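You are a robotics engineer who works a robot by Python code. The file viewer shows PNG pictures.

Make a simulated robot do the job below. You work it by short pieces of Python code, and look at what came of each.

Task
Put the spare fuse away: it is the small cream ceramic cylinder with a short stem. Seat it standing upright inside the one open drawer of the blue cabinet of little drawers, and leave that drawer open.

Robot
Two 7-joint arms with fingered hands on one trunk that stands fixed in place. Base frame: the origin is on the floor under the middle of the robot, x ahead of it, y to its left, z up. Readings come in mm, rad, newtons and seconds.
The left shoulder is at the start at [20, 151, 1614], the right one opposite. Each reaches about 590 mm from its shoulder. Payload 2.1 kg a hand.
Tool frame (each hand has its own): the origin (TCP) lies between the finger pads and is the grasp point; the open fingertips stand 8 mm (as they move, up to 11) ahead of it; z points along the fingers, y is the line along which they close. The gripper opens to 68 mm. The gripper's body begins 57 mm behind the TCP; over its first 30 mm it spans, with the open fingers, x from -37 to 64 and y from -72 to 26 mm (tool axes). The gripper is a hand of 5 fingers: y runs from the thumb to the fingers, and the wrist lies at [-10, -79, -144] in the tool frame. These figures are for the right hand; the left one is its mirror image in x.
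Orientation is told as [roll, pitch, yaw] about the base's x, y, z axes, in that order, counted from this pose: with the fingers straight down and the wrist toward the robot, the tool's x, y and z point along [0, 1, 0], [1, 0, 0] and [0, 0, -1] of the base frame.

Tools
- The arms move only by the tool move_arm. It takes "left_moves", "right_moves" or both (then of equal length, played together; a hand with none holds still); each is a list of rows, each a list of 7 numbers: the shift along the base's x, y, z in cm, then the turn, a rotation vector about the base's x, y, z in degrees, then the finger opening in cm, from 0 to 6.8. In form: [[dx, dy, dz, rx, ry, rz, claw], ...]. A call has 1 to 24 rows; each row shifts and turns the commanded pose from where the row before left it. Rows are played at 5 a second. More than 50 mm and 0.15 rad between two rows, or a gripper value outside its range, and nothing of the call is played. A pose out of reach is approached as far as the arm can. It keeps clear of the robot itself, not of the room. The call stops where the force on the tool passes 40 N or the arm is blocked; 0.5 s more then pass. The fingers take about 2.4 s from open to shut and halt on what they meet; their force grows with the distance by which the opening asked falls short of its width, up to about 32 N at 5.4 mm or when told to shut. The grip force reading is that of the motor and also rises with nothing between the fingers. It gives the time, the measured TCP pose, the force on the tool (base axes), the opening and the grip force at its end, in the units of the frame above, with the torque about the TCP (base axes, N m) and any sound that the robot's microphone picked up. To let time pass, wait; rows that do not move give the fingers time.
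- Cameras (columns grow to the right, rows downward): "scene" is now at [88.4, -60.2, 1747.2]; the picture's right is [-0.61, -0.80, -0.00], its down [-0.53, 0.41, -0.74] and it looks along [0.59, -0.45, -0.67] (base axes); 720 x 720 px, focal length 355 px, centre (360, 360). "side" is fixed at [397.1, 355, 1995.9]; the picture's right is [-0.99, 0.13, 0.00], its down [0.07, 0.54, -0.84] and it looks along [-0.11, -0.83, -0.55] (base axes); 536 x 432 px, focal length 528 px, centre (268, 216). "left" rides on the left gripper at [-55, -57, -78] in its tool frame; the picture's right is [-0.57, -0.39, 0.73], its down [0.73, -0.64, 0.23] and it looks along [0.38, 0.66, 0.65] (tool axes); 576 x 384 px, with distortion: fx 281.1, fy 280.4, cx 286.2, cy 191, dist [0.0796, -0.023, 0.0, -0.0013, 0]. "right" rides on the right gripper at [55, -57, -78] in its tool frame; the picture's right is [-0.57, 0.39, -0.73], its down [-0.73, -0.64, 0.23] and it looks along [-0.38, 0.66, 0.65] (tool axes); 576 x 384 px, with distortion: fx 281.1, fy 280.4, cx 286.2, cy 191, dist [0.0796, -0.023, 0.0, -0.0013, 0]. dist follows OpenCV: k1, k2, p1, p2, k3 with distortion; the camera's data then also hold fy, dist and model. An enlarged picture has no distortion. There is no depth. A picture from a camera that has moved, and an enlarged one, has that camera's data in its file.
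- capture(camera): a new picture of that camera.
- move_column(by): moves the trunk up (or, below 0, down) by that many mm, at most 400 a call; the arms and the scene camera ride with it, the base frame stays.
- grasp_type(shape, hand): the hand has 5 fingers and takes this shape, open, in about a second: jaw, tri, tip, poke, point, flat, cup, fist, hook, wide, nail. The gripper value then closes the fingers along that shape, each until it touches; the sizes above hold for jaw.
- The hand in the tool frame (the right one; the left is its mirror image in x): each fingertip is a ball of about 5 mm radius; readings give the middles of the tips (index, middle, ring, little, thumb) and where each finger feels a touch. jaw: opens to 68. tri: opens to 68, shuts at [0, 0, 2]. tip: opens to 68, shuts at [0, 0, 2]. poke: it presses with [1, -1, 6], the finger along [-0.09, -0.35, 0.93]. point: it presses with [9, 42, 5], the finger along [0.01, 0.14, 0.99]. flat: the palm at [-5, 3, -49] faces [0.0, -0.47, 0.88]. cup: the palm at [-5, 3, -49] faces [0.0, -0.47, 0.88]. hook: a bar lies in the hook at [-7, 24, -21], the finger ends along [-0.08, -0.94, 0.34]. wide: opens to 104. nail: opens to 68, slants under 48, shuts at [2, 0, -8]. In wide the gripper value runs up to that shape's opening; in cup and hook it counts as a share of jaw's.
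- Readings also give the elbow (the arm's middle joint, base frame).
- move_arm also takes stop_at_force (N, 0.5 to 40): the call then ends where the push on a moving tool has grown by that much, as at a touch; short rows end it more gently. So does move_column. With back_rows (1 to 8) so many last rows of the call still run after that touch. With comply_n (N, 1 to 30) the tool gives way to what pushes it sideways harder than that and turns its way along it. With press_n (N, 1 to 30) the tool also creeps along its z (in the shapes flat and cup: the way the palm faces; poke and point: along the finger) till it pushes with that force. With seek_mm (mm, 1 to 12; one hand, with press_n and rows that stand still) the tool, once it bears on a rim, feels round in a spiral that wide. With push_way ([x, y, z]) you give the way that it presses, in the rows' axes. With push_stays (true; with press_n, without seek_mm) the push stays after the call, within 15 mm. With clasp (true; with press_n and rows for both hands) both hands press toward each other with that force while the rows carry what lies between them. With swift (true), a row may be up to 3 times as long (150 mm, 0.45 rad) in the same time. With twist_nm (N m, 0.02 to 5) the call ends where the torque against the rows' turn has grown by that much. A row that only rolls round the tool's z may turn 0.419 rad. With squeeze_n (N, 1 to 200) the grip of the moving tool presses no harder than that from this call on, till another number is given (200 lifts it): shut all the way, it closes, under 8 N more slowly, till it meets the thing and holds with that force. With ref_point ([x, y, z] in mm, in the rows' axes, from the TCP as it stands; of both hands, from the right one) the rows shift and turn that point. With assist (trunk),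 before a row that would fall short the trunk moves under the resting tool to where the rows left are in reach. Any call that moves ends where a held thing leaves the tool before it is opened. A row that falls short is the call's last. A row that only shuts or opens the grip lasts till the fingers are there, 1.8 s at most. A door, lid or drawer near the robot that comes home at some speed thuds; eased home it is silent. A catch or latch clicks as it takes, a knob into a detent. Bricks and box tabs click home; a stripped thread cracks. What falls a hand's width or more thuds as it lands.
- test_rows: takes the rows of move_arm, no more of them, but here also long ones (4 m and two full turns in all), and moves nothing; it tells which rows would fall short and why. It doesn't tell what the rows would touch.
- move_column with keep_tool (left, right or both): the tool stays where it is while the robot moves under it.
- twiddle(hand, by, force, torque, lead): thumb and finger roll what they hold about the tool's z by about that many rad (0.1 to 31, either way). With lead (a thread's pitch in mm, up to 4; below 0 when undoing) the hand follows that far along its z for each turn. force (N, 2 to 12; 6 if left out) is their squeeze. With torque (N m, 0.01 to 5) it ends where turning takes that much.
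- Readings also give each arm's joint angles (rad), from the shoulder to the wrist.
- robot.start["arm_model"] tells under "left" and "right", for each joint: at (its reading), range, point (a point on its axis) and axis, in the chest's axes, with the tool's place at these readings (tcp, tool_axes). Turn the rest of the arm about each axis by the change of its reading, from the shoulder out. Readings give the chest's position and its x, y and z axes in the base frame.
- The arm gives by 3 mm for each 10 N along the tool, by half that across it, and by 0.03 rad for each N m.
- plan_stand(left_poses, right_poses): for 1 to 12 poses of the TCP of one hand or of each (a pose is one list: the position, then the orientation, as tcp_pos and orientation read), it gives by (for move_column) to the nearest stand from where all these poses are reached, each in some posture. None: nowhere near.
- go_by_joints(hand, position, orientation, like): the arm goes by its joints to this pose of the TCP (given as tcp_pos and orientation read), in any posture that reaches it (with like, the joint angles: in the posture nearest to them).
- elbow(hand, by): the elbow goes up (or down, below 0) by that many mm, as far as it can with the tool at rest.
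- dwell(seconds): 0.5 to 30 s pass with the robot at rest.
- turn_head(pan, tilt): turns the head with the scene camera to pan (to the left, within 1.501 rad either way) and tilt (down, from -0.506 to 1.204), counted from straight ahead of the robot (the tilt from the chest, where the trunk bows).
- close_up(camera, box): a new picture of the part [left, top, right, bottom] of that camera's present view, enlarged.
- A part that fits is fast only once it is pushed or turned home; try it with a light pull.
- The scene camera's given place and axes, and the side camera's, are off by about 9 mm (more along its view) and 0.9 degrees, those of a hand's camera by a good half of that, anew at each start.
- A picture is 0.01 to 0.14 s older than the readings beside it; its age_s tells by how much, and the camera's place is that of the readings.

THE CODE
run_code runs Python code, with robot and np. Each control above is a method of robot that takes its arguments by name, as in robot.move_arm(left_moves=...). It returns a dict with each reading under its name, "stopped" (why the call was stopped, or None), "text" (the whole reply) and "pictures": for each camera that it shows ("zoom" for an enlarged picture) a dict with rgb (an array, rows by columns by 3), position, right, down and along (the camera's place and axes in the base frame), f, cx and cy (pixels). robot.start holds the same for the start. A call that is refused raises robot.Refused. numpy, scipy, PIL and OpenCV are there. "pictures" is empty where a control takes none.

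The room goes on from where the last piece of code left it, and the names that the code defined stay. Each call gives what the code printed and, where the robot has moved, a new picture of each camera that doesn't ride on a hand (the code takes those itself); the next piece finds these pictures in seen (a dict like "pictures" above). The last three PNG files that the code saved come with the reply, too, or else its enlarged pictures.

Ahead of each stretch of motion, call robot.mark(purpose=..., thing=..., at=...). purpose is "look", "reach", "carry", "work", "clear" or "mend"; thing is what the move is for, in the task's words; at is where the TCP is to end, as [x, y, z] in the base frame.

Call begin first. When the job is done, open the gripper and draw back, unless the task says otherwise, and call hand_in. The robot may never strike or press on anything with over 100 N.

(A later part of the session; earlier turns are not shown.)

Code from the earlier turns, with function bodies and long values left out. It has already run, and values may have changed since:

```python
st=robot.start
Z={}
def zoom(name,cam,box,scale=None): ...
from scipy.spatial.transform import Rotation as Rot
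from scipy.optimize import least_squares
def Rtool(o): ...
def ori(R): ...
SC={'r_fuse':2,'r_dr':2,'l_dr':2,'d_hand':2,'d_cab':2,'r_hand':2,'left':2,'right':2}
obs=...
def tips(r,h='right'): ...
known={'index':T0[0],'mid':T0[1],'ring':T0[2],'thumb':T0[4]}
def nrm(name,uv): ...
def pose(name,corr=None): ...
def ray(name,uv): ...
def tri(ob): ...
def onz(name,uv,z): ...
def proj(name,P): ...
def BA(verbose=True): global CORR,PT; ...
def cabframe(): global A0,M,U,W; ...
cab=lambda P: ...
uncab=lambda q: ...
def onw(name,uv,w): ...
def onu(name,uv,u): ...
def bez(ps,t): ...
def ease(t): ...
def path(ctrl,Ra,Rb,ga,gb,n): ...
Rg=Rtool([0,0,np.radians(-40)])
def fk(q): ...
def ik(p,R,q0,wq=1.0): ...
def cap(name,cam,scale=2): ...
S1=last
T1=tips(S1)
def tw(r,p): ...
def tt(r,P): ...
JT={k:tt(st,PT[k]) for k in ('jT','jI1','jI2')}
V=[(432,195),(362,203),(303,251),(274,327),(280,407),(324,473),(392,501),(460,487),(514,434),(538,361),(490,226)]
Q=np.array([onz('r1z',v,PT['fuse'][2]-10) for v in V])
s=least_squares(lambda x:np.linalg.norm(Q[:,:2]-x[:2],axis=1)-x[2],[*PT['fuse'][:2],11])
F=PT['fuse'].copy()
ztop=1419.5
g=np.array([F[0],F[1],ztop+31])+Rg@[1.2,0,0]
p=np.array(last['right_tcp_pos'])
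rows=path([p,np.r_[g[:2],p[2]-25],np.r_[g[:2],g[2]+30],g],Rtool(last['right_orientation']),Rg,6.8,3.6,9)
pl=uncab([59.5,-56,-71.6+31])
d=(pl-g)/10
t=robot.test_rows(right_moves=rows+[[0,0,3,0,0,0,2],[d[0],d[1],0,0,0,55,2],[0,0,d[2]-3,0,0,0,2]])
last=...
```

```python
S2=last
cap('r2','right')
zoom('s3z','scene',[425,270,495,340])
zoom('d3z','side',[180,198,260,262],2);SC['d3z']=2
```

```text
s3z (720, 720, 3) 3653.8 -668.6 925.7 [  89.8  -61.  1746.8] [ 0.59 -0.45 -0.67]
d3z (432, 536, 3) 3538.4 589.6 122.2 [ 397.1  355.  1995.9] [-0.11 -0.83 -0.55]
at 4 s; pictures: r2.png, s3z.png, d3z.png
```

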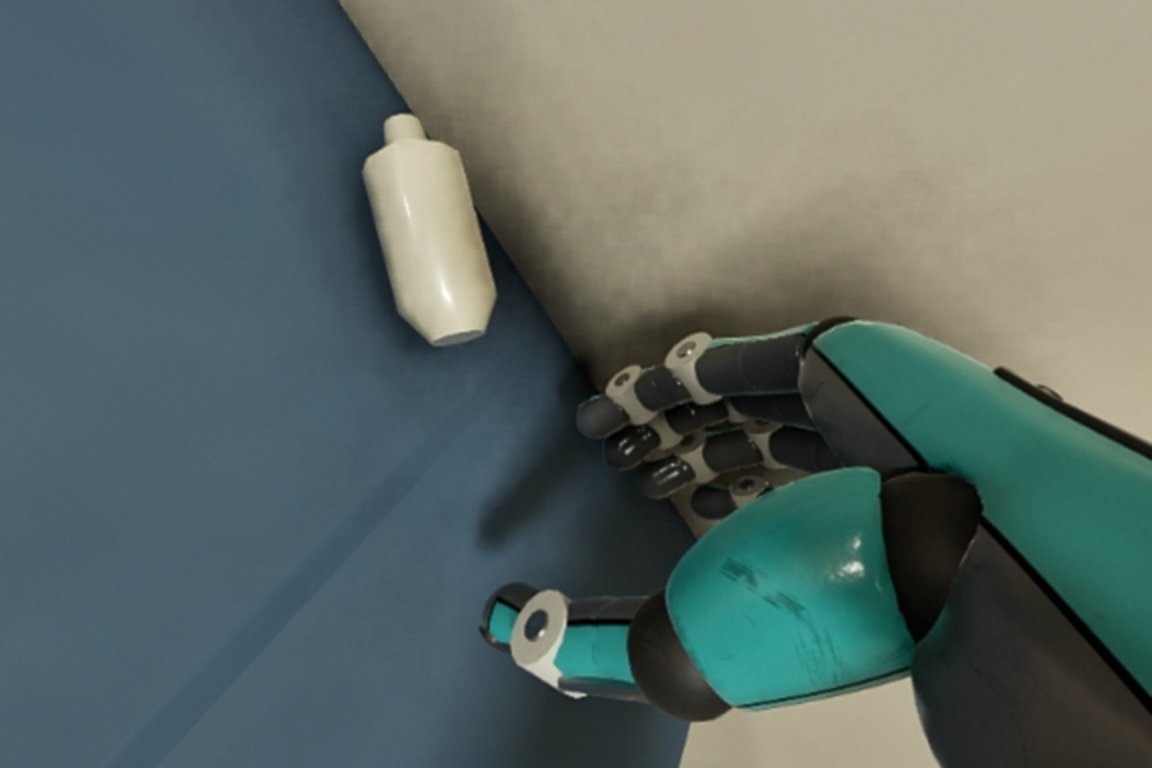

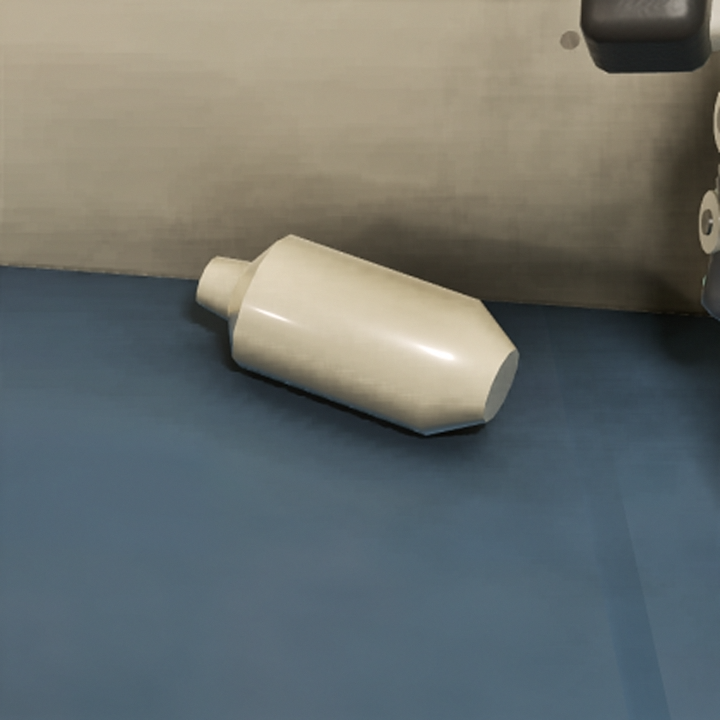

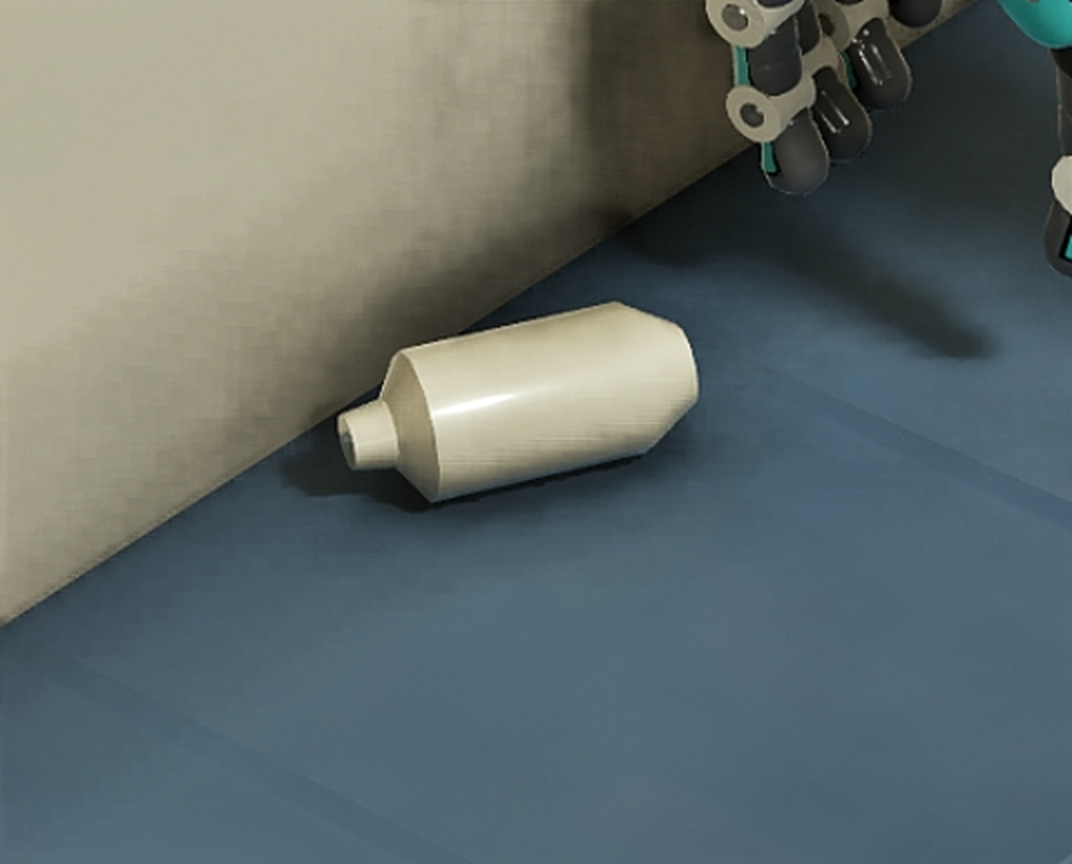

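```python
zoom('r3z','right',[110,45,320,185],2);SC['r3z']=2
foot=tri({'s3z':(502,386),'r2':(458,337)}); top=tri({'d3z':(346,443),'s3z':(207,280),'r2':(402,122)})
print(foot,top,cab(foot),cab(top),np.linalg.norm(top-foot))
print(cab(onz('s3z',(502,386),ztop+11)),cab(onz('d3z',(346,443),ztop+11)))
ax=(top-foot);print(np.degrees(np.arctan2(ax[1],ax[0])))
zoom('s3y','scene',[425,270,495,340])
print(np.abs(Z['s3y']['rgb'].astype(int)-Z['s3z']['rgb']).max(), robot.capture(camera='side')['text'][:200])
```

```text
r3z (384, 576, 3) 784.0 479.7 400.1 [ 313.  -432.2 1529.3] [ 0.27 -0.72 -0.64]
[ 361.64 -500.04 1428.93] [ 408.86 -484.24 1430.82] [326.96 108.46   9.59] [282.42 130.71  11.49] 49.82672344511184
[326.27 106.04  11.16] [282.47 130.28  11.16]
18.502664474803662
s3y (720, 720, 3) 3653.8 -668.6 925.7 [  89.8  -61.  1746.8] [ 0.59 -0.45 -0.67]
5 taken
at 4 s; pictures: r3z.png, s3y.png
```

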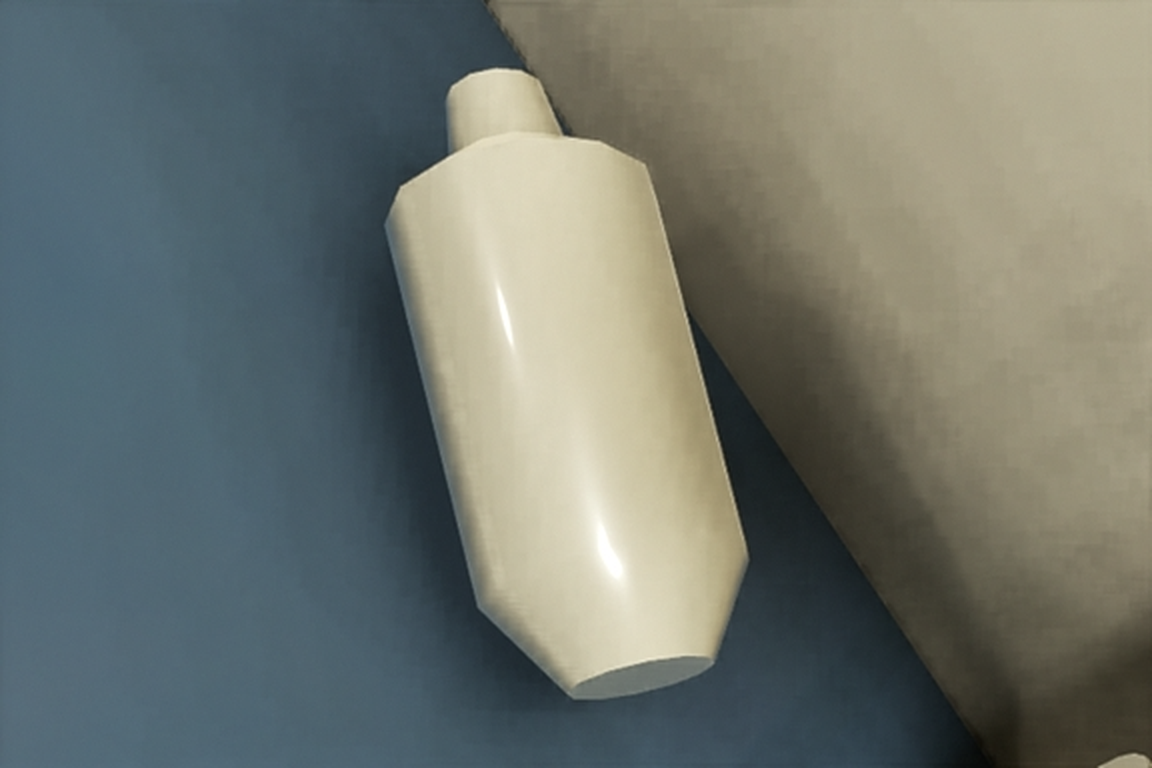

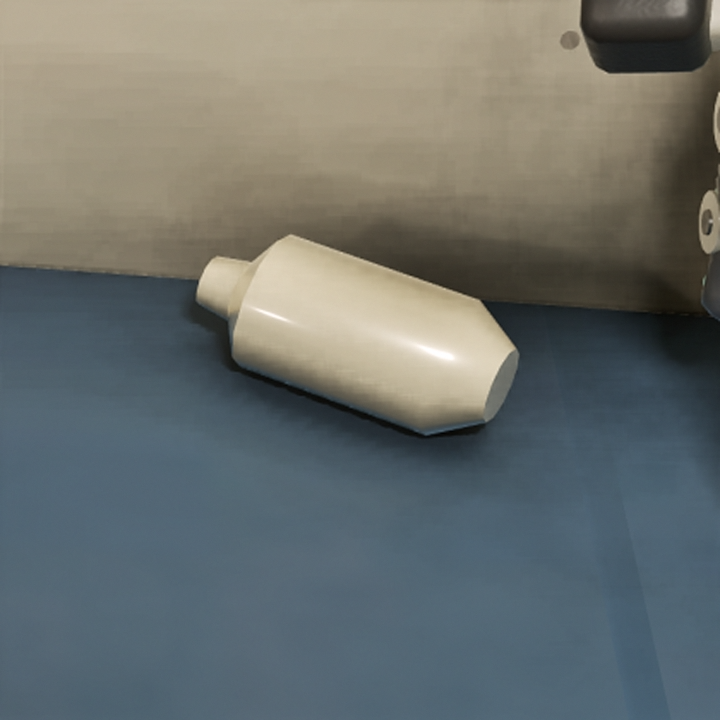

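```python
for k,o in {'iPIP':{'s2z':(282,211),'d2z':(320,314),'r2z':(841,25)},'iDIP':{'s2z':(270,292),'d2z':(332,392),'r2z':(664,109)},
 'tIP':{'s2z':(367,433),'d2z':(601,452),'r2':(536,624)},'rDIP':{'r2z':(847,277),'d2z':(392,319)},'lDIP':{'r2z':(1005,398),'d2z':(446,253)},
 'cam':{'s2z':(223,118),'d2z':(617,241)},'camdot':{'s2z':(163,151),'d2z':(558,295)},'tMCP':{'s2z':(431,322),'d2z':(613,331)},'iMCP':{'d2z':(366,182),'r2':(835,355)},
 'bracket_end':{'s2z':(530,103),'d2z':(690,112)}}.items():
    P=tri(o);print(k,tt(S2,P),[np.round(proj(n,P)-uv,0) for n,uv in o.items()])
print('open')
for k,o in {'mPIP':{'s_hand':(154,257),'d_hand':(253,455)},'iMCP':{'s_hand':(322,38),'d_hand':(438,294)},'tMCP':{'s_hand':(640,215),'d_hand':(748,395)}}.items():
    print(k,tt(st,tri(o)))
print(JT)
def ontoolx(r,n,uv,x):
    o,d=ray(n,uv);o=tt(r,o);d=Rtool(r['right_orientation']).T@d;return o+d*(x-o[0])/d[0]
print('mDIP',ontoolx(st,'d_hand',(236,582),-1),'mMCP',ontoolx(st,'d_hand',(398,255),-5),'tCMC',ontoolx(st,'d_hand',(725,225),5))
print('mPIP now outer edge',ontoolx(S2,'d2z',(301,262),-3))
zoom('s4z','scene',[470,180,640,350])
zoom('d4z','side',[215,115,345,225],2);SC['d4z']=2
zoom('r4z','right',[270,135,480,275],2);SC['r4z']=2
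```

```text
iPIP [ 11.28  27.78 -22.87] [array([ 2., -1.]), array([ 0., -3.]), array([-10.,  -2.])]
iDIP [ 9.   27.5  -5.34] [array([ 2., -1.]), array([-0., -2.]), array([-8., -2.])]
tIP [  6.12 -28.27 -10.43] [array([ 2., -0.]), array([-1., -2.]), array([-4., -1.])]
rDIP [-14.64  30.89  -7.88] [array([-6.,  1.]), array([-0., -3.])]
lDIP [-26.62  26.67 -17.37] [array([-8., -3.]), array([ 1., -3.])]
cam [ 60.53 -67.31 -91.51] [array([-0.,  0.]), array([ 0., -0.])]
camdot [ 65.52 -59.42 -81.56] [array([-0.,  0.]), array([ 0., -0.])]
tMCP [  2.06 -28.24 -33.11] [array([-1.,  2.]), array([-0., -2.])]
iMCP [  6.38  20.13 -49.91] [array([ 2., -3.]), array([-4., -2.])]
bracket_end [  6.92 -46.77 -84.23] [array([-2.,  3.]), array([ 0., -3.])]
open
mPIP [ -0.87  41.17 -27.91]
iMCP [  7.88  18.75 -52.96]
tMCP [  4.06 -27.64 -35.46]
{'jT': array([  7.06, -35.16, -13.46]), 'jI1': array([ 11.08,  28.72, -24.63]), 'jI2': array([ 9.78, 34.4 , -8.86])}
mDIP [-1.   42.66 -9.08] mMCP [ -5.    21.33 -54.19] tCMC [  5.   -21.42 -59.9 ]
mPIP now outer edge [ -3.    42.4  -21.32]
s4z (720, 720, 3) 1504.5 -465.9 762.4 [  89.8  -61.  1746.8] [ 0.59 -0.45 -0.67]
d4z (432, 536, 3) 2074.1 220.9 396.7 [ 397.1  355.  1995.9] [-0.11 -0.83 -0.55]
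r4z (384, 576, 3) 773.8 50.8 153.8 [ 313.  -432.2 1529.3] [ 0.27 -0.72 -0.64]
at 4 s; pictures: s4z.png, d4z.png, r4z.png
```

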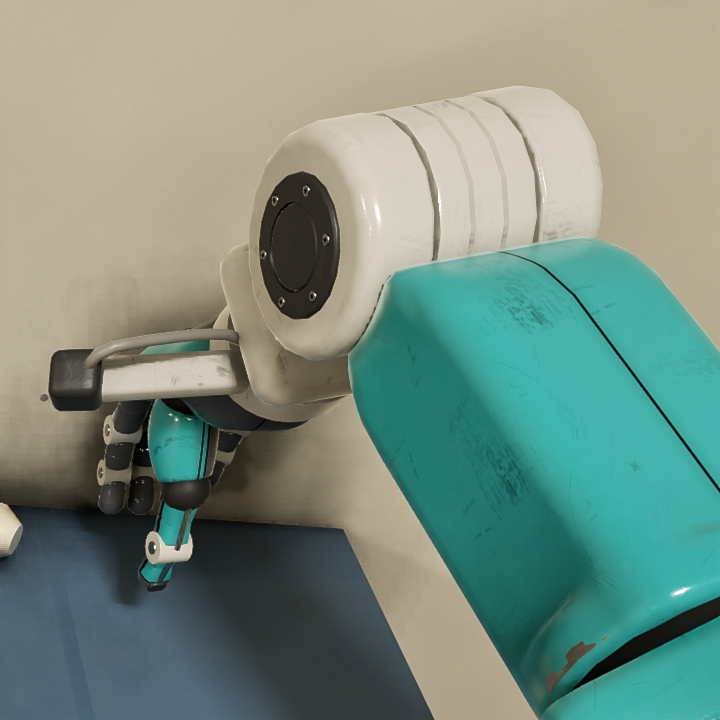

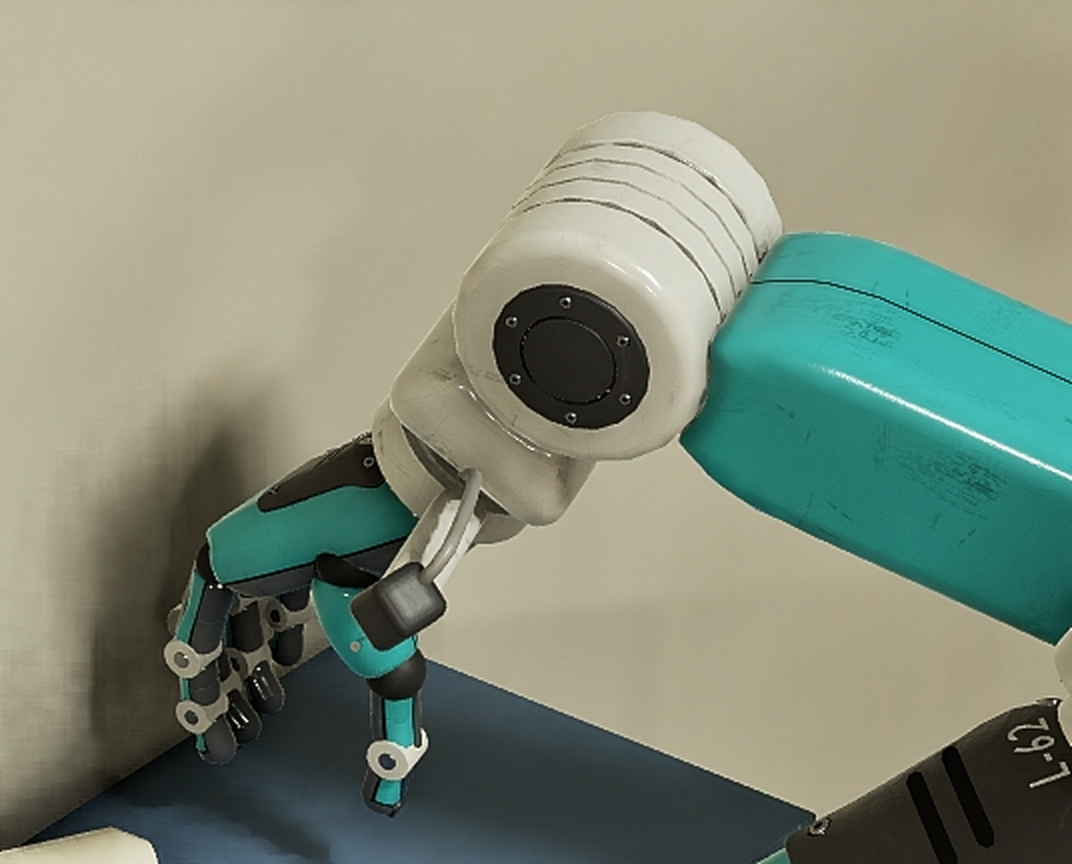

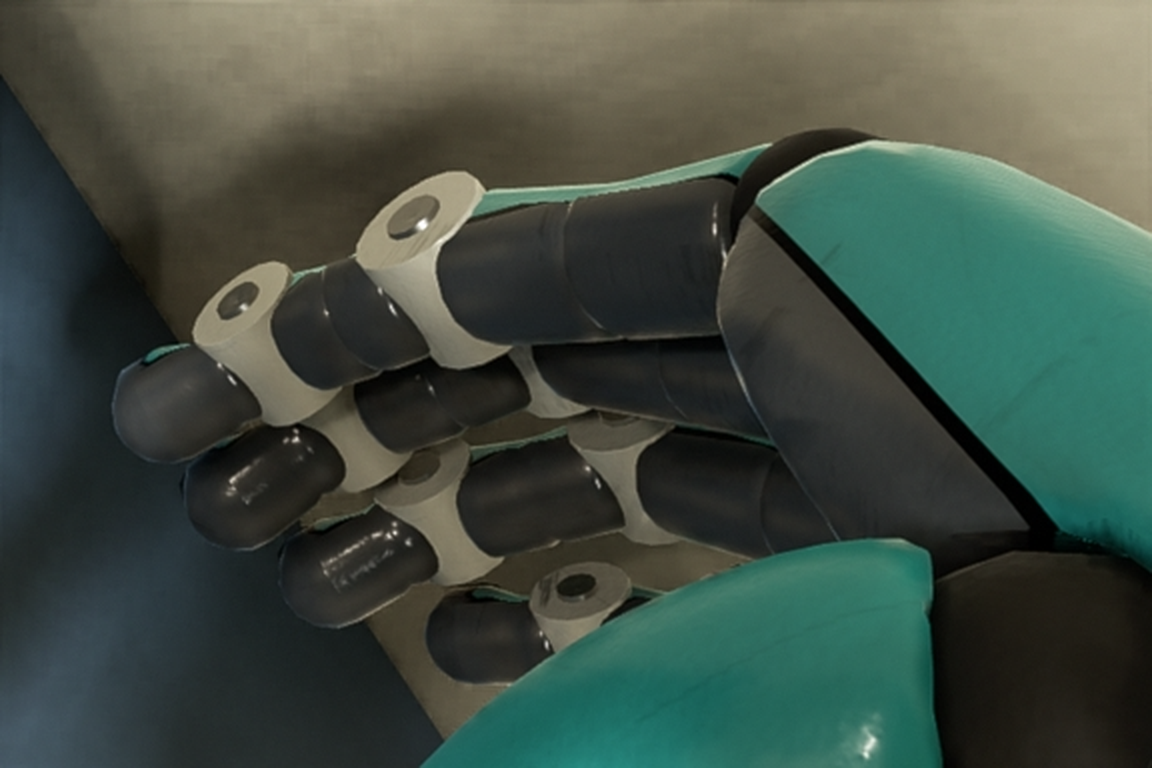

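```python
# fit of the lying fuse to silhouette corner points
def ringres(n,uv,c,a,r):
    o,d=ray(n,uv); e=np.cross(a,d); e/=np.linalg.norm(e)
    off=(o-c)@e; P=c+e*r*np.sign(off); v=P-o; return v-d*(v@d)
def fitfuse(sil,cent,x0,zfix=None):
    def un(x): return x[:3],np.array([np.cos(x[3])*np.cos(x[4]),np.sin(x[3])*np.cos(x[4]),np.sin(x[4])])
    def f(x):
        f0,a=un(x);r=[]
        for n,uv,s,rad in sil:
            v=ringres(n,uv,f0+a*s,a,rad); r+=list(v-0.7*a*(v@a))
        for n,uv,s in cent:
            o,d=ray(n,uv);v=f0+a*s-o;r+=list(v-d*(v@d))
        if zfix: r+=[(f0[2]-zfix),x[4]*200]
        return np.array(r)
    s=least_squares(f,x0);return (*un(s.x),np.abs(s.fun).max())
sil=[('r3z',(385,222),40,10.9),('r3z',(646,164),40,10.9),('r3z',(478,605),8,10.9),('r3z',(749,558),8,10.9),
('s3z',(291,235),40,10.9),('s3z',(236,364),40,10.9),('s3z',(478,298),8,10.9),('s3z',(425,436),8,10.9),
('d3z',(402,349),40,10.9),('d3z',(434,503),40,10.9),('d3z',(615,302),8,10.9),('d3z',(646,454),8,10.9)]
cent=[('r3z',(643,678),0),('s3z',(502,386),0),('d3z',(346,443),50)]
f0,a0,e=fitfuse(sil,cent,np.r_[foot,0.3,0],ztop+10.8);print(f0,a0,e,cab(f0),np.degrees(np.arctan2(a0[1],a0[0])))
def handpts(op=37):
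    k=(op-37)/2
    ch=[[(4.3,22.6+k,2.6,5),(4.7,27.5+.5*k,-5.3,5.5),(6,27.8+.1*k,-22.9,6.2),(8,19.5,-52,8)],
    [(-7.5,22.7+k,3.5,5),(-7,30.5+.75*k,-4,5.7),(-6.5,37.5+.25*k,-23,6.5),(-5,21,-54,8)],
    [(-18,22.7+k,.4,5),(-18.5,30.5+.75*k,-7,5.7),(-18,35+.25*k,-25,6.5),(-17,18,-54,8)],
    [(-28.5,23.9+k,-8,5),(-30,26.7+.7*k,-17,5.5),(-30,24+.3*k,-31,6.5),(-29,12,-56,9),(-27,-15,-75,11),(-20,-40,-92,18)],
    [(.3,-22.8-k,1.8,5.5),(0,-28.5-.45*k,-10.4,7),(2,-28,-33,8),(4,-25,-47,11.5),(5,-21,-60,10)],
    [(60.5,-67.3,-91.5,14),(0,-50,-88,10)],[(-10,-45,-100,30),(-10,-79,-144,45)]]
    out=[]
    for c in ch:
        c=np.array(c,float)
        for a,b in zip(c,c[1:]): out+=[a+(b-a)*t for t in np.linspace(0,1,6)]
    return np.array(out)
def boxd(Q,lo,hi):
    q=np.maximum(np.array(lo)-Q,Q-np.array(hi));return np.linalg.norm(np.maximum(q,0),axis=1)+np.minimum(q.max(1),0)
BOX={'wall':([-900,148.6,-900],[1500,500,900]),'cab':([0,0,-320],[459.5,149,0]),'fronts':([120,-12,-320],[452,0,-7]),'knobs':([160,-37,-320],[415,0,-39]),
'dL':([10.5,-101,-76],[14.5,0,-25]),'dR':([104.3,-101,-76],[108.5,0,-25]),'dF':([9,-112,-76],[113,-100.5,-7]),'floor':([10,-101,-76],[108,0,-71.6])}
def clear(p,R,op=37):
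    H=handpts(op);Q=((p+H[:,:3]@R.T)-A0)@M.T
    return {k:round(float((boxd(Q,*b)-H[:,3]).min()),1) for k,b in BOX.items()}
def fuseclear(p,R,f0,a,op):
    H=handpts(op);Q=p+H[:,:3]@R.T-f0;s=np.clip(Q@a,5,42);return round(float((np.linalg.norm(Q-np.outer(s,a),axis=1)-H[:,3]-11).min()),1)
up=np.array([0,0,1.])
def Rgrip(a,phi,psi):
    phi,psi=np.radians([phi,psi]);n=np.cross(a,up);y=n*np.cos(psi)+up*np.sin(psi);u2=up*np.cos(psi)-n*np.sin(psi)
    return np.array([a*np.cos(phi)-u2*np.sin(phi),y,-(a*np.sin(phi)+u2*np.cos(phi))]).T
for phi in (0,-8,-15):
  for psi in (0,6,10):
    R=Rgrip(a0,phi,psi);p=f0+a0*22-R@[0,1.5,2.5]
    c=clear(p,R,35);print(phi,psi,cab(p),c['wall'],c['cab'],fuseclear(p,R,f0,a0,35),min(fuseclear(p+up*h,R,f0,a0,35) for h in range(0,30,2)),np.linalg.det(R))
```

```text
[ 360.76 -498.62 1430.24] [0.96 0.28 0.  ] 0.8170336490502019 [326.58 106.83  10.9 ] 16.227671233773176
0 0 [306.58 116.12  13.41] -3.5 4.9 4.1 4.1 0.9999998772170837
0 6 [306.46 115.9   13.24] -1.0 3.7 4.1 4.1 0.9999998772170835
0 10 [306.38 115.76  13.11] 0.8 2.1 4.1 4.1 0.9999998772170834
-8 0 [306.89 115.95  13.38] -1.8 3.9 4.1 4.1 0.9999998772170837
-8 6 [306.77 115.73  13.21] 0.6 3.7 4.1 4.1 0.9999998772170835
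-8 10 [306.69 115.59  13.08] 2.3 2.1 4.1 4.1 0.9999998772170834
-15 0 [307.15 115.81  13.32] -0.4 3.0 4.1 4.1 0.9999998772170838
-15 6 [307.03 115.59  13.15] 1.8 3.7 4.1 4.1 0.9999998772170835
-15 10 [306.96 115.46  13.02] 3.5 2.1 4.1 4.1 0.9999998772170834
at 4 s; pictures: none, as the robot has not moved
```

```python
Rz=lambda d:Rot.from_euler('z',d,degrees=True).as_matrix()
R1=Rz(-4)@Rgrip(a0,-15,12); p1=f0+a0*21-R1@[0,1.6,2.2]
print(cab(p1),clear(p1,R1,35),min(fuseclear(p1+up*h,R1,f0,a0,35) for h in range(0,30,2)),np.degrees(ori(R1)))
def seq(poses,r=None,ops=None):
    r=r or last;p=np.array(r['right_tcp_pos']);R=Rtool(r['right_orientation']);rows=[]
    for pp,RR in poses:
        rows.append([float(v) for v in [*((pp-p)/10),*Rot.from_matrix(RR@R.T).as_rotvec(degrees=True),3.5]]);p,R=pp,RR
    return rows
q=np.array(last['right_joint angles'])
for PHI,yaw2,yaw3 in [(60,-10,-45),(65,0,-45),(65,-15,-45),(70,0,-40),(70,-20,-30)]:
    a2=Rz(yaw2)@[0,1,0]; c2=uncab([270,65,11]); f2=c2-a2*25
    Rm=Rgrip(a2,-15,12);pm=f2+a2*21-Rm@[0,0,2.2]
    R2=Rgrip(a2,PHI,4);p2=f2+a2*31-R2@[-.7,0,2.4]
    R3=Rgrip(Rz(yaw3)@[0,1,0],PHI-90,0);f3=uncab([48,-56,-71.6]);p3=f3+up*31-R3@[-.7,0,2.4]
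    poses=[(p1+up*25,R1),(p1,R1),(p1+up*15,R1),(pm,Rm),(p2,R2),(p2+up*40,R2),(p3+up*90,R3),(p3,R3)]
    print('\n',PHI,yaw2,yaw3,robot.test_rows(right_moves=seq(poses))['text'].split('\n')[0])
    print(' regrip',clear(p2,R2,35));print(' place',clear(p3,R3,37))
    qq=q
    for pp,RR in poses:
        qq,e=ik(pp,RR,qq,3);print('   ',qq,round(e,1),fk(qq)[2][3])
```

```text
[307.57 114.95  12.65] {'wall': 5.3, 'cab': 1.0, 'fronts': 80.6, 'knobs': 97.7, 'dL': 243.3, 'dR': 171.4, 'dF': 200.3, 'floor': 205.9} 3.3 [ 15.01 -12.   -77.77]

 60 -10 -45 every row is in reach
 regrip {'wall': 57.7, 'cab': 3.1, 'fronts': 27.9, 'knobs': 30.2, 'dL': 183.0, 'dR': 92.1, 'dF': 93.9, 'floor': 112.1}
 place {'wall': 160.6, 'cab': 12.0, 'fronts': 27.6, 'knobs': 59.3, 'dL': 24.1, 'dR': 4.7, 'dF': 8.4, 'floor': 19.1}
    [ 0.71  0.89 -0.08  1.11  0.13 -1.24  1.09] 0.1 [ 130.91 -318.65 1525.42]
    [ 0.66  0.86 -0.08  1.07  0.11 -1.17  1.13] 0.0 [ 128.77 -315.27 1516.92]
    [ 0.69  0.88 -0.08  1.1   0.13 -1.21  1.11] 0.0 [ 129.86 -317.4  1521.87]
    [ 0.58  0.85  0.39  0.96  1.05 -1.24 -0.5 ] 0.2 [ 115.03 -321.06 1512.7 ]
    [ 0.4   0.7  -0.15  1.53 -0.33 -1.25 -0.05] 0.1 [ 110.13 -289.35 1469.48]
    [ 0.47  0.74 -0.13  1.61 -0.26 -1.36 -0.16] 0.0 [ 117.49 -296.13 1481.31]
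    [ 0.68 -0.02  0.18  1.73 -0.14 -1.58  0.72] 0.0 [ 177.26 -151.81 1460.59]
    [ 0.47 -0.03  0.2   1.59 -0.11 -1.24  0.74] 0.0 [ 142.02 -148.91 1431.56]

 65 0 -45 every row is in reach
 regrip {'wall': 62.8, 'cab': 2.9, 'fronts': 22.6, 'knobs': 26.3, 'dL': 196.3, 'dR': 112.3, 'dF': 101.8, 'floor': 126.4}
 place {'wall': 160.6, 'cab': 12.0, 'fronts': 29.3, 'knobs': 64.1, 'dL': 23.9, 'dR': 8.3, 'dF': 8.5, 'floor': 20.5}
    [ 0.71  0.89 -0.08  1.11  0.13 -1.24  1.09] 0.1 [ 130.91 -318.65 1525.42]
    [ 0.66  0.86 -0.08  1.07  0.11 -1.17  1.13] 0.0 [ 128.77 -315.27 1516.92]
    [ 0.69  0.88 -0.08  1.1   0.13 -1.21  1.11] 0.0 [ 129.86 -317.4  1521.87]
    [ 0.84  0.85  0.38  0.63  1.   -1.35 -0.83] 0.3 [ 137.72 -321.8  1541.51]
    [ 0.26  0.55  0.11  1.62 -0.39 -1.02 -0.35] 0.1 [  92.77 -267.45 1443.01]
    [ 0.33  0.6   0.12  1.72 -0.29 -1.15 -0.45] 0.0 [ 101.82 -276.56 1453.81]
    [ 0.76 -0.18  0.32  1.68 -0.36 -1.58  0.52] 0.1 [ 186.91 -118.5  1474.73]
    [ 0.55 -0.19  0.35  1.55 -0.3  -1.25  0.56] 0.0 [ 154.29 -117.65 1443.47]

 65 -15 -45 every row is in reach
 regrip {'wall': 56.9, 'cab': 2.9, 'fronts': 21.3, 'knobs': 18.5, 'dL': 161.7, 'dR': 80.4, 'dF': 74.2, 'floor': 98.4}
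 place {'wall': 160.6, 'cab': 12.0, 'fronts': 29.3, 'knobs': 64.1, 'dL': 23.9, 'dR': 8.3, 'dF': 8.5, 'floor': 20.5}
    [ 0.71  0.89 -0.08  1.11  0.13 -1.24  1.09] 0.1 [ 130.91 -318.65 1525.42]
    [ 0.66  0.86 -0.08  1.07  0.11 -1.17  1.13] 0.0 [ 128.77 -315.27 1516.92]
    [ 0.69  0.88 -0.08  1.1   0.13 -1.21  1.11] 0.0 [ 129.86 -317.4  1521.87]
    [ 0.48  0.86  0.38  1.08  1.03 -1.18 -0.34] 0.1 [ 104.69 -321.95 1505.4 ]
    [ 0.49  0.71 -0.31  1.43 -0.43 -1.33  0.06] 0.1 [ 122.88 -287.39 1476.2 ]
    [ 0.55  0.75 -0.28  1.52 -0.37 -1.42 -0.06] 0.0 [ 128.09 -294.33 1487.63]
    [ 0.71  0.03  0.1   1.68 -0.15 -1.64  0.75] 0.0 [ 182.64 -159.98 1466.54]
    [ 0.5   0.02  0.11  1.55 -0.15 -1.3   0.8 ] 0.0 [ 147.99 -157.55 1435.77]

 70 0 -40 every row is in reach
 regrip {'wall': 64.1, 'cab': 2.8, 'fronts': 18.5, 'knobs': 18.5, 'dL': 187.5, 'dR': 105.1, 'dF': 91.5, 'floor': 123.2}
 place {'wall': 159.5, 'cab': 10.9, 'fronts': 30.2, 'knobs': 69.9, 'dL': 21.8, 'dR': 13.7, 'dF': 9.4, 'floor': 22.0}
    [ 0.71  0.89 -0.08  1.11  0.13 -1.24  1.09] 0.1 [ 130.91 -318.65 1525.42]
    [ 0.66  0.86 -0.08  1.07  0.11 -1.17  1.13] 0.0 [ 128.77 -315.27 1516.92]
    [ 0.69  0.88 -0.08  1.1   0.13 -1.21  1.11] 0.0 [ 129.86 -317.4  1521.87]
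    [ 0.84  0.85  0.38  0.63  1.   -1.35 -0.83] 0.3 [ 137.72 -321.8  1541.51]
    [ 0.25  0.57  0.06  1.61 -0.5  -1.   -0.28] 0.1 [  89.91 -269.54 1443.26]
    [ 0.3   0.62  0.07  1.71 -0.39 -1.12 -0.39] 0.0 [  97.5  -279.02 1453.63]
    [ 0.79 -0.14  0.28  1.63 -0.33 -1.62  0.45] 0.0 [ 191.97 -127.13 1479.17]
    [ 0.58 -0.15  0.31  1.51 -0.28 -1.3   0.49] 0.0 [ 159.92 -125.83 1446.6 ]

 70 -20 -30 every row is in reach
 regrip {'wall': 55.7, 'cab': 2.8, 'fronts': 12.0, 'knobs': 6.8, 'dL': 141.0, 'dR': 67.9, 'dF': 56.1, 'floor': 86.1}
 place {'wall': 157.7, 'cab': 9.1, 'fronts': 29.2, 'knobs': 73.3, 'dL': 18.1, 'dR': 18.1, 'dF': 10.9, 'floor': 22.0}
    [ 0.71  0.89 -0.08  1.11  0.13 -1.24  1.09] 0.1 [ 130.91 -318.65 1525.42]
    [ 0.66  0.86 -0.08  1.07  0.11 -1.17  1.13] 0.0 [ 128.77 -315.27 1516.92]
    [ 0.69  0.88 -0.08  1.1   0.13 -1.21  1.11] 0.0 [ 129.86 -317.4  1521.87]
    [ 0.4   0.87  0.36  1.17  1.   -1.12 -0.18] 0.1 [  94.87 -323.8  1501.28]
    [ 0.6   0.69 -0.45  1.29 -0.51 -1.41  0.14] 0.1 [ 138.19 -280.97 1482.29]
    [ 0.65  0.73 -0.42  1.4  -0.46 -1.49  0.01] 0.0 [ 141.1  -288.92 1493.43]
    [ 0.76  0.13  0.07  1.61  0.06 -1.65  0.55] 0.0 [ 187.53 -181.14 1475.02]
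    [ 0.55  0.11  0.08  1.49  0.06 -1.33  0.54] 0.0 [ 154.91 -177.11 1442.78]
at 4 s; pictures: scene, side
```

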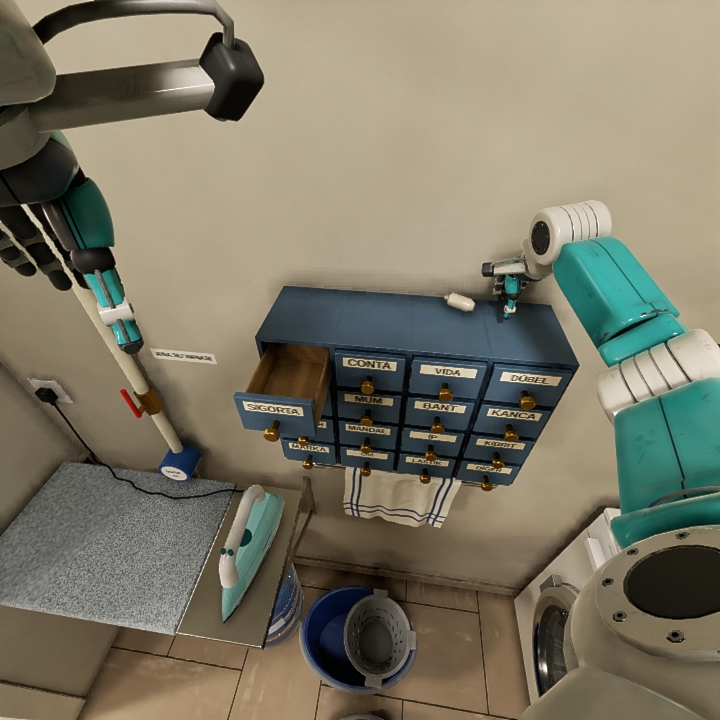

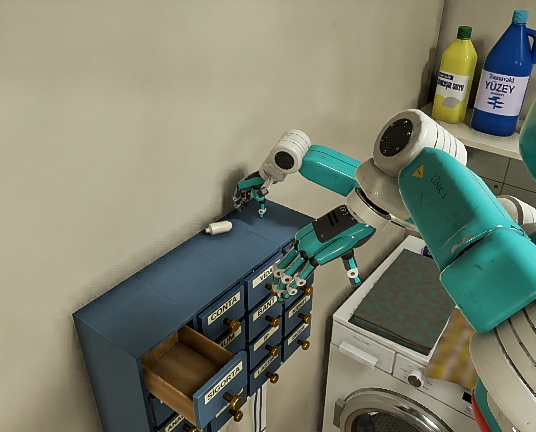

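```python
R1=Rz(-4)@Rgrip(a0,-15,11); p1=f0+a0*21-R1@[0,1.5,2.2]+up*0.5
pa=p1+up*22-W*2.5
def cur(r=None):
    r=r or last;return np.array(r['right_tcp_pos']),Rtool(r['right_orientation'])
def play(rows,r=None):
    p,R=cur(r);out=[]
    for w in rows:
        p=p+10*np.array(w[:3]);R=Rot.from_rotvec(w[3:6],degrees=True).as_matrix()@R;out.append((p,R,w[6]*10))
    return out
p,R=cur()
rows=path([p,p+up*18-U*12,pa+up*22-W*12+U*8,pa],R,R1,3.6,3.6,12)
ok=True
for pp,RR,op in play(rows):
    c=clear(pp,RR,37);fc=fuseclear(pp,RR,f0,a0,37);print(cab(pp),c['wall'],c['cab'],fc);ok&=c['wall']>5 and fc>5
if ok:
    robot.mark(purpose='mend',thing='spare fuse',at=p1.tolist())
    last=robot.move_arm(right_moves=rows)
    def show(r): print('\n'.join(l for l in r['text'].split('\n') if not l.startswith(('left_','trunk','chest','head'))))
    show(last);p,R=cur();print('err',p-pa,Rot.from_matrix(R@R1.T).as_rotvec(degrees=True))
    zoom('r5z','right',[160,160,400,320],2);SC['r5z']=2
    zoom('s5z','scene',[420,245,510,335])
    zoom('d5z','side',[170,170,270,250],2);SC['d5z']=2
    for n in ('r5z','s5z','d5z'): print(n,proj(n,f0),proj(n,f0+50*a0),proj(n,tips(last)[0]),proj(n,tips(last)[4]))
```

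```text
[362.69  87.81  33.42] 16.6 25.1 24.0
[360.15  88.03  36.41] 16.9 28.3 24.3
[355.73  88.8   40.28] 16.9 32.0 24.6
[349.54  90.33  44.1 ] 16.6 35.3 24.9
[342.02  92.68  47.1 ] 15.9 37.7 25.3
[333.82  95.78  48.76] 14.8 38.8 25.6
[325.68  99.45  48.69] 13.4 38.2 25.6
[318.49 103.37  46.75] 11.8 35.9 22.8
[313.06 107.07  43.31] 10.4 32.2 19.8
[309.72 110.03  39.42] 9.0 28.1 16.8
[308.11 111.91  36.38] 7.6 24.9 14.7
[307.64 112.56  35.21] 7.2 23.7 14.0
t: 7.8
right_tcp_pos: [375.9, -484.1, 1455.0]
right_orientation: [0.259, -0.191, -1.356]
right_ft_force: [-0.1, -0.1, -0.3]
right_torque: [-0.02, 0.0, -0.01]
right_opening: 36.9
right_grip_force: 0.0
right_shape: jaw
right_fingertips: [[4.3, 22.6, 2.6], [-7.5, 22.7, 3.5], [-18.0, 22.7, 0.4], [-28.5, 23.9, -8.0], [0.3, -22.8, 1.8]]
right_joint angles: [0.625, 0.934, -0.079, 1.239, 0.195, -1.314, 1.152]
right_elbow: [118.9, -327.2, 1521.1]
right joints allow a turn about the tool's z of: [0.698, -1.571]
err [-2.3   5.17  0.46] [0.02 0.18 0.05]
r5z (384, 576, 3) 681.8 301.9 75.1 [ 391.9 -404.6 1532.6] [-0.03 -0.81 -0.58]
s5z (720, 720, 3) 2841.8 -480.0 920.0 [  90.3  -60.5 1746.8] [ 0.59 -0.45 -0.67]
d5z (432, 536, 3) 2830.7 525.3 248.2 [ 397.1  355.  1995.9] [-0.11 -0.83 -0.55]
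r5z [609.51 565.74] [208.35 278.84] [648.96 223.76] [461.15 679.97]
s5z [434.29 499.64] [205.87 418.85] [386.9  316.64] [287.09 455.36]
d5z [650.75 591.66] [382.67 654.54] [502.68 450.74] [596.13 621.18]
at 8 s; pictures: scene, side, r5z.png, s5z.png, d5z.png
```

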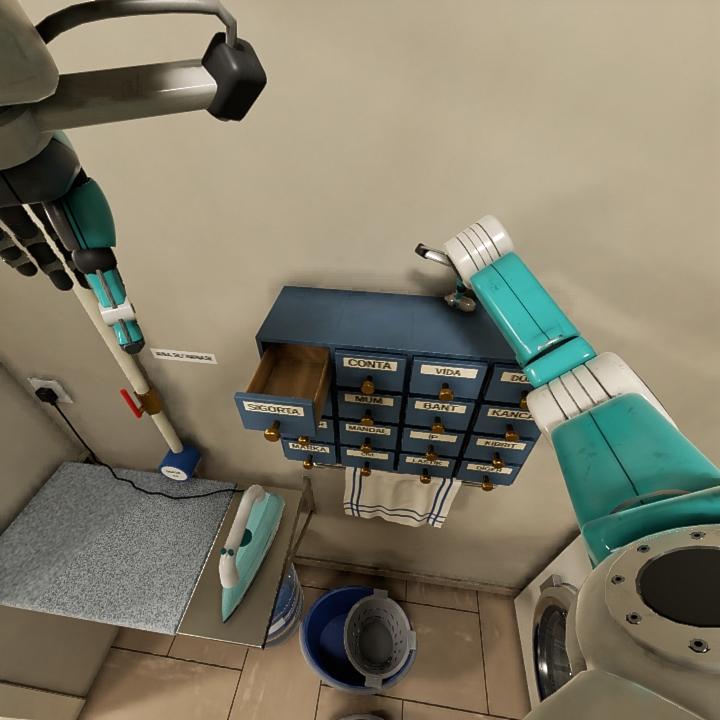

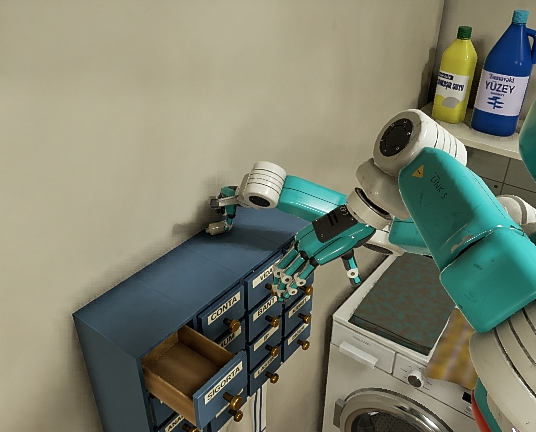

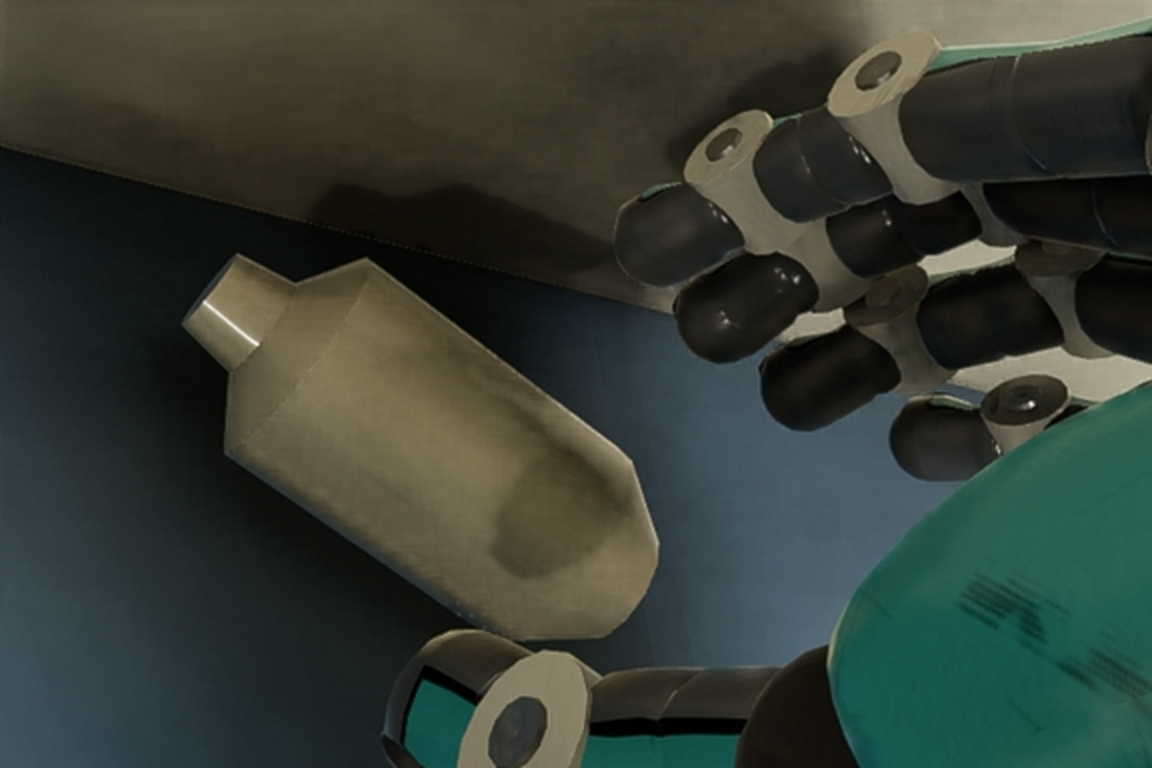

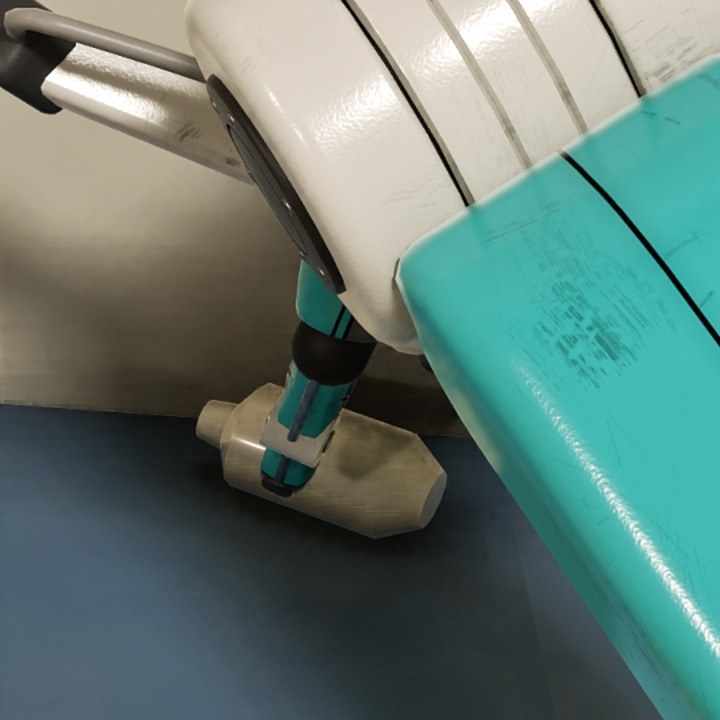

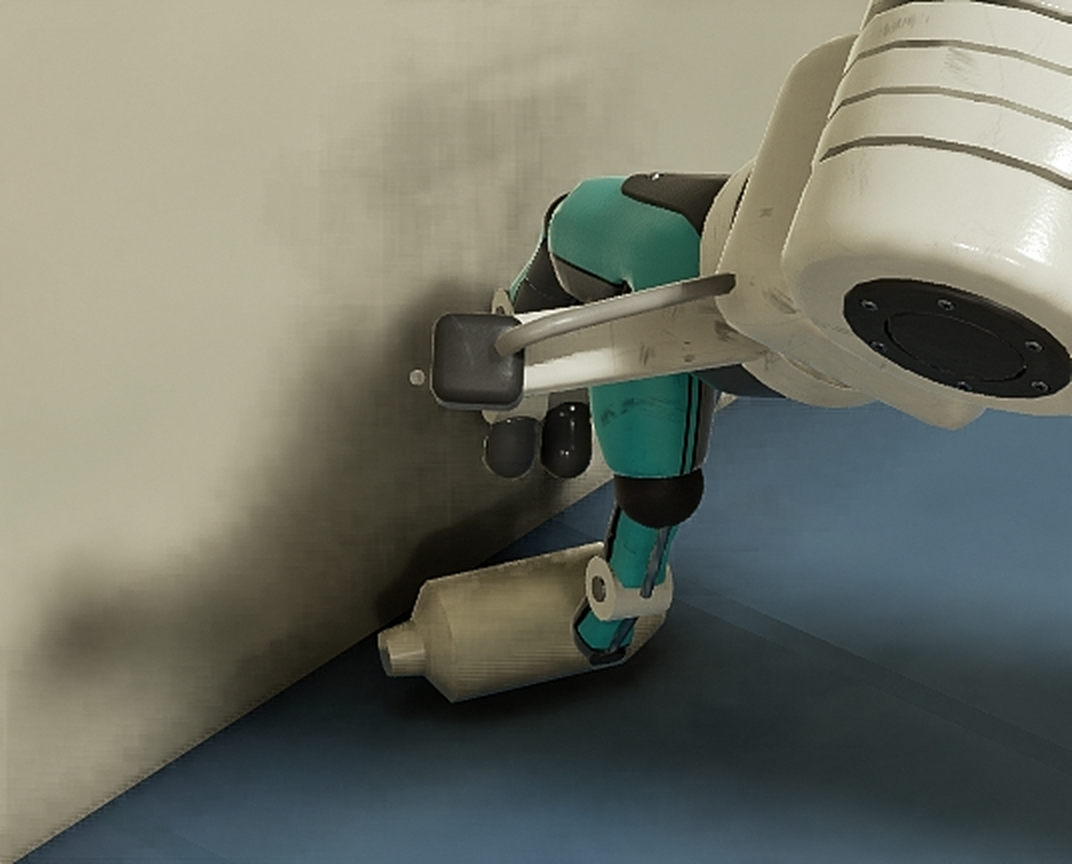

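```python
S3=last
print(last['chest position'],last['chest axes'])
sil5=[('r5z',(368,258),40,10.9),('r5z',(225,453),40,10.9),('r5z',(632,462),8,10.9),('r5z',(503,636),8,10.9),('r5z',(238,254),50,4.1),('r5z',(181,323),50,4.1)]
f5,a5,e=fitfuse(sil5,[],np.r_[f0,0.3,0],ztop+10.8);print(f5,a5,e,f5-f0,np.degrees(np.arctan2(a5[1],a5[0])))
f5b,a5b,e=fitfuse(sil5,[],np.r_[f0,0.3,0]);print(f5b,a5b,e,f5b+25*a5b-f0-25*a0)
print('wall',cab(onz('r5z',(0,146),ztop)),cab(onz('r5z',(670,314),ztop)))
print('tIP',tt(S3,tri({'d5z':(599,589),'s5z':(274,425)})),tt(S2,tri({'s2z':(367,433),'d2z':(601,452)})))
print('tMCP',tt(S3,tri({'d5z':(659,484),'s5z':(332,346)})),tt(S2,tri({'s2z':(431,322),'d2z':(613,331)})))
for i,uv in enumerate([(666,237),(727,312),(808,383)]): print(proj('r5z',tips(S3)[i]),uv)
for i,uv in enumerate([(595,215),(666,304),(759,384)]): print(proj('r2z',tips(S2)[i]),uv)
for r,n in ((st,'r_hand'),(S1,'r1z'),(S2,'r2z'),(S3,'r5z')): print(tt(r,Z[n]['position']))
print('fuse grip pt in tool',tt(S3,f5+21*a5),tt(S3,f0+21*a0))
```

```text
[5.5, -3.4, 1613.1] [[1.0, 0.0, -0.0037], [0.0, 1.0, 0.0023], [0.0037, -0.0023, 1.0]]
[ 358.95 -497.68 1430.39] [ 0.96  0.27 -0.  ] 0.4950805367546802 [-1.81  0.94  0.15] 15.6843963084832
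[ 358.94 -496.31 1432.1 ] [ 0.97  0.24 -0.04] 0.47580401237269104 [-1.58  1.32  0.85]
wall [266.32 148.18   0.16] [355.4  147.84   0.16]
tIP [  4.04 -27.48  -8.99] [  6.73 -28.8  -10.63]
tMCP [  0.53 -28.34 -33.95] [  2.06 -28.24 -33.11]
[648.96 223.76] (666, 237)
[709.15 311.07] (727, 312)
[790.2  379.14] (808, 383)
[591.43 209.96] (595, 215)
[660.48 309.82] (666, 304)
[753.75 387.83] (759, 384)
[ 55.56 -57.16 -78.85]
[ 55.55 -56.4  -78.98]
[ 55.43 -56.86 -77.82]
[ 54.61 -58.18 -78.93]
fuse grip pt in tool [-5.14  3.6  25.29] [-3.73  4.65 26.03]
at 8 s; pictures: none, as the robot has not moved
```

```python
p,R=cur()
dlt=R@(np.array([-4,4.2,25.8])-[0,1.5,3.0]);print(dlt,p+dlt-p1,clear(p+dlt,R,37))
rows=path([p,p+dlt*[1,1,.4],p+dlt],R,R,3.6,3.6,6)
robot.mark(purpose='mend',thing='spare fuse',at=(p+dlt).tolist())
last=robot.move_arm(right_moves=rows,stop_at_force=4);show(last);print(cur()[0]-p-dlt,last['chest position'])
S4=last
zoom('r6z','right',[190,160,400,320],2);SC['r6z']=2
zoom('s6z','scene',[425,265,495,335])
zoom('d6z','side',[175,185,265,255],2);SC['d6z']=2
print(tt(last,f0+21*a0),tt(last,f5+21*a5))
```

```text
[  3.43  -6.45 -22.13] [-0.64  0.49  0.33] {'wall': 5.4, 'cab': 2.1, 'fronts': 82.9, 'knobs': 97.6, 'dL': 245.4, 'dR': 173.8, 'dF': 203.4, 'floor': 208.5}
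t: 9.4
right_tcp_pos: [379.6, -491.7, 1433.5]
right_orientation: [0.259, -0.191, -1.356]
right_ft_force: [0.2, 0.3, -0.4]
right_torque: [0.02, 0.05, 0.0]
right_opening: 36.9
right_grip_force: 0.1
right_shape: jaw
right_fingertips: [[4.3, 22.6, 2.6], [-7.5, 22.7, 3.5], [-18.0, 22.7, 0.4], [-28.5, 23.9, -8.0], [0.3, -22.8, 1.8]]
right_joint angles: [0.63, 0.902, -0.094, 1.134, 0.169, -1.215, 1.157]
right_elbow: [119.2, -320.0, 1520.3]
right joints allow a turn about the tool's z of: [0.698, -1.396]
[ 0.27 -1.15  0.63] [5.6, -3.4, 1613.1]
r6z (384, 576, 3) 681.4 266.8 75.1 [ 396.2 -411.8 1509.9] [-0.03 -0.81 -0.58]
s6z (720, 720, 3) 3653.8 -668.6 977.1 [  90.4  -60.5 1746.8] [ 0.59 -0.45 -0.67]
d6z (432, 536, 3) 3145.2 553.9 192.2 [ 397.1  355.  1995.9] [-0.11 -0.83 -0.55]
[0.15 0.67 3.61] [-1.26 -0.39  2.87]
at 9 s; pictures: scene, side, r6z.png, s6z.png, d6z.png
```

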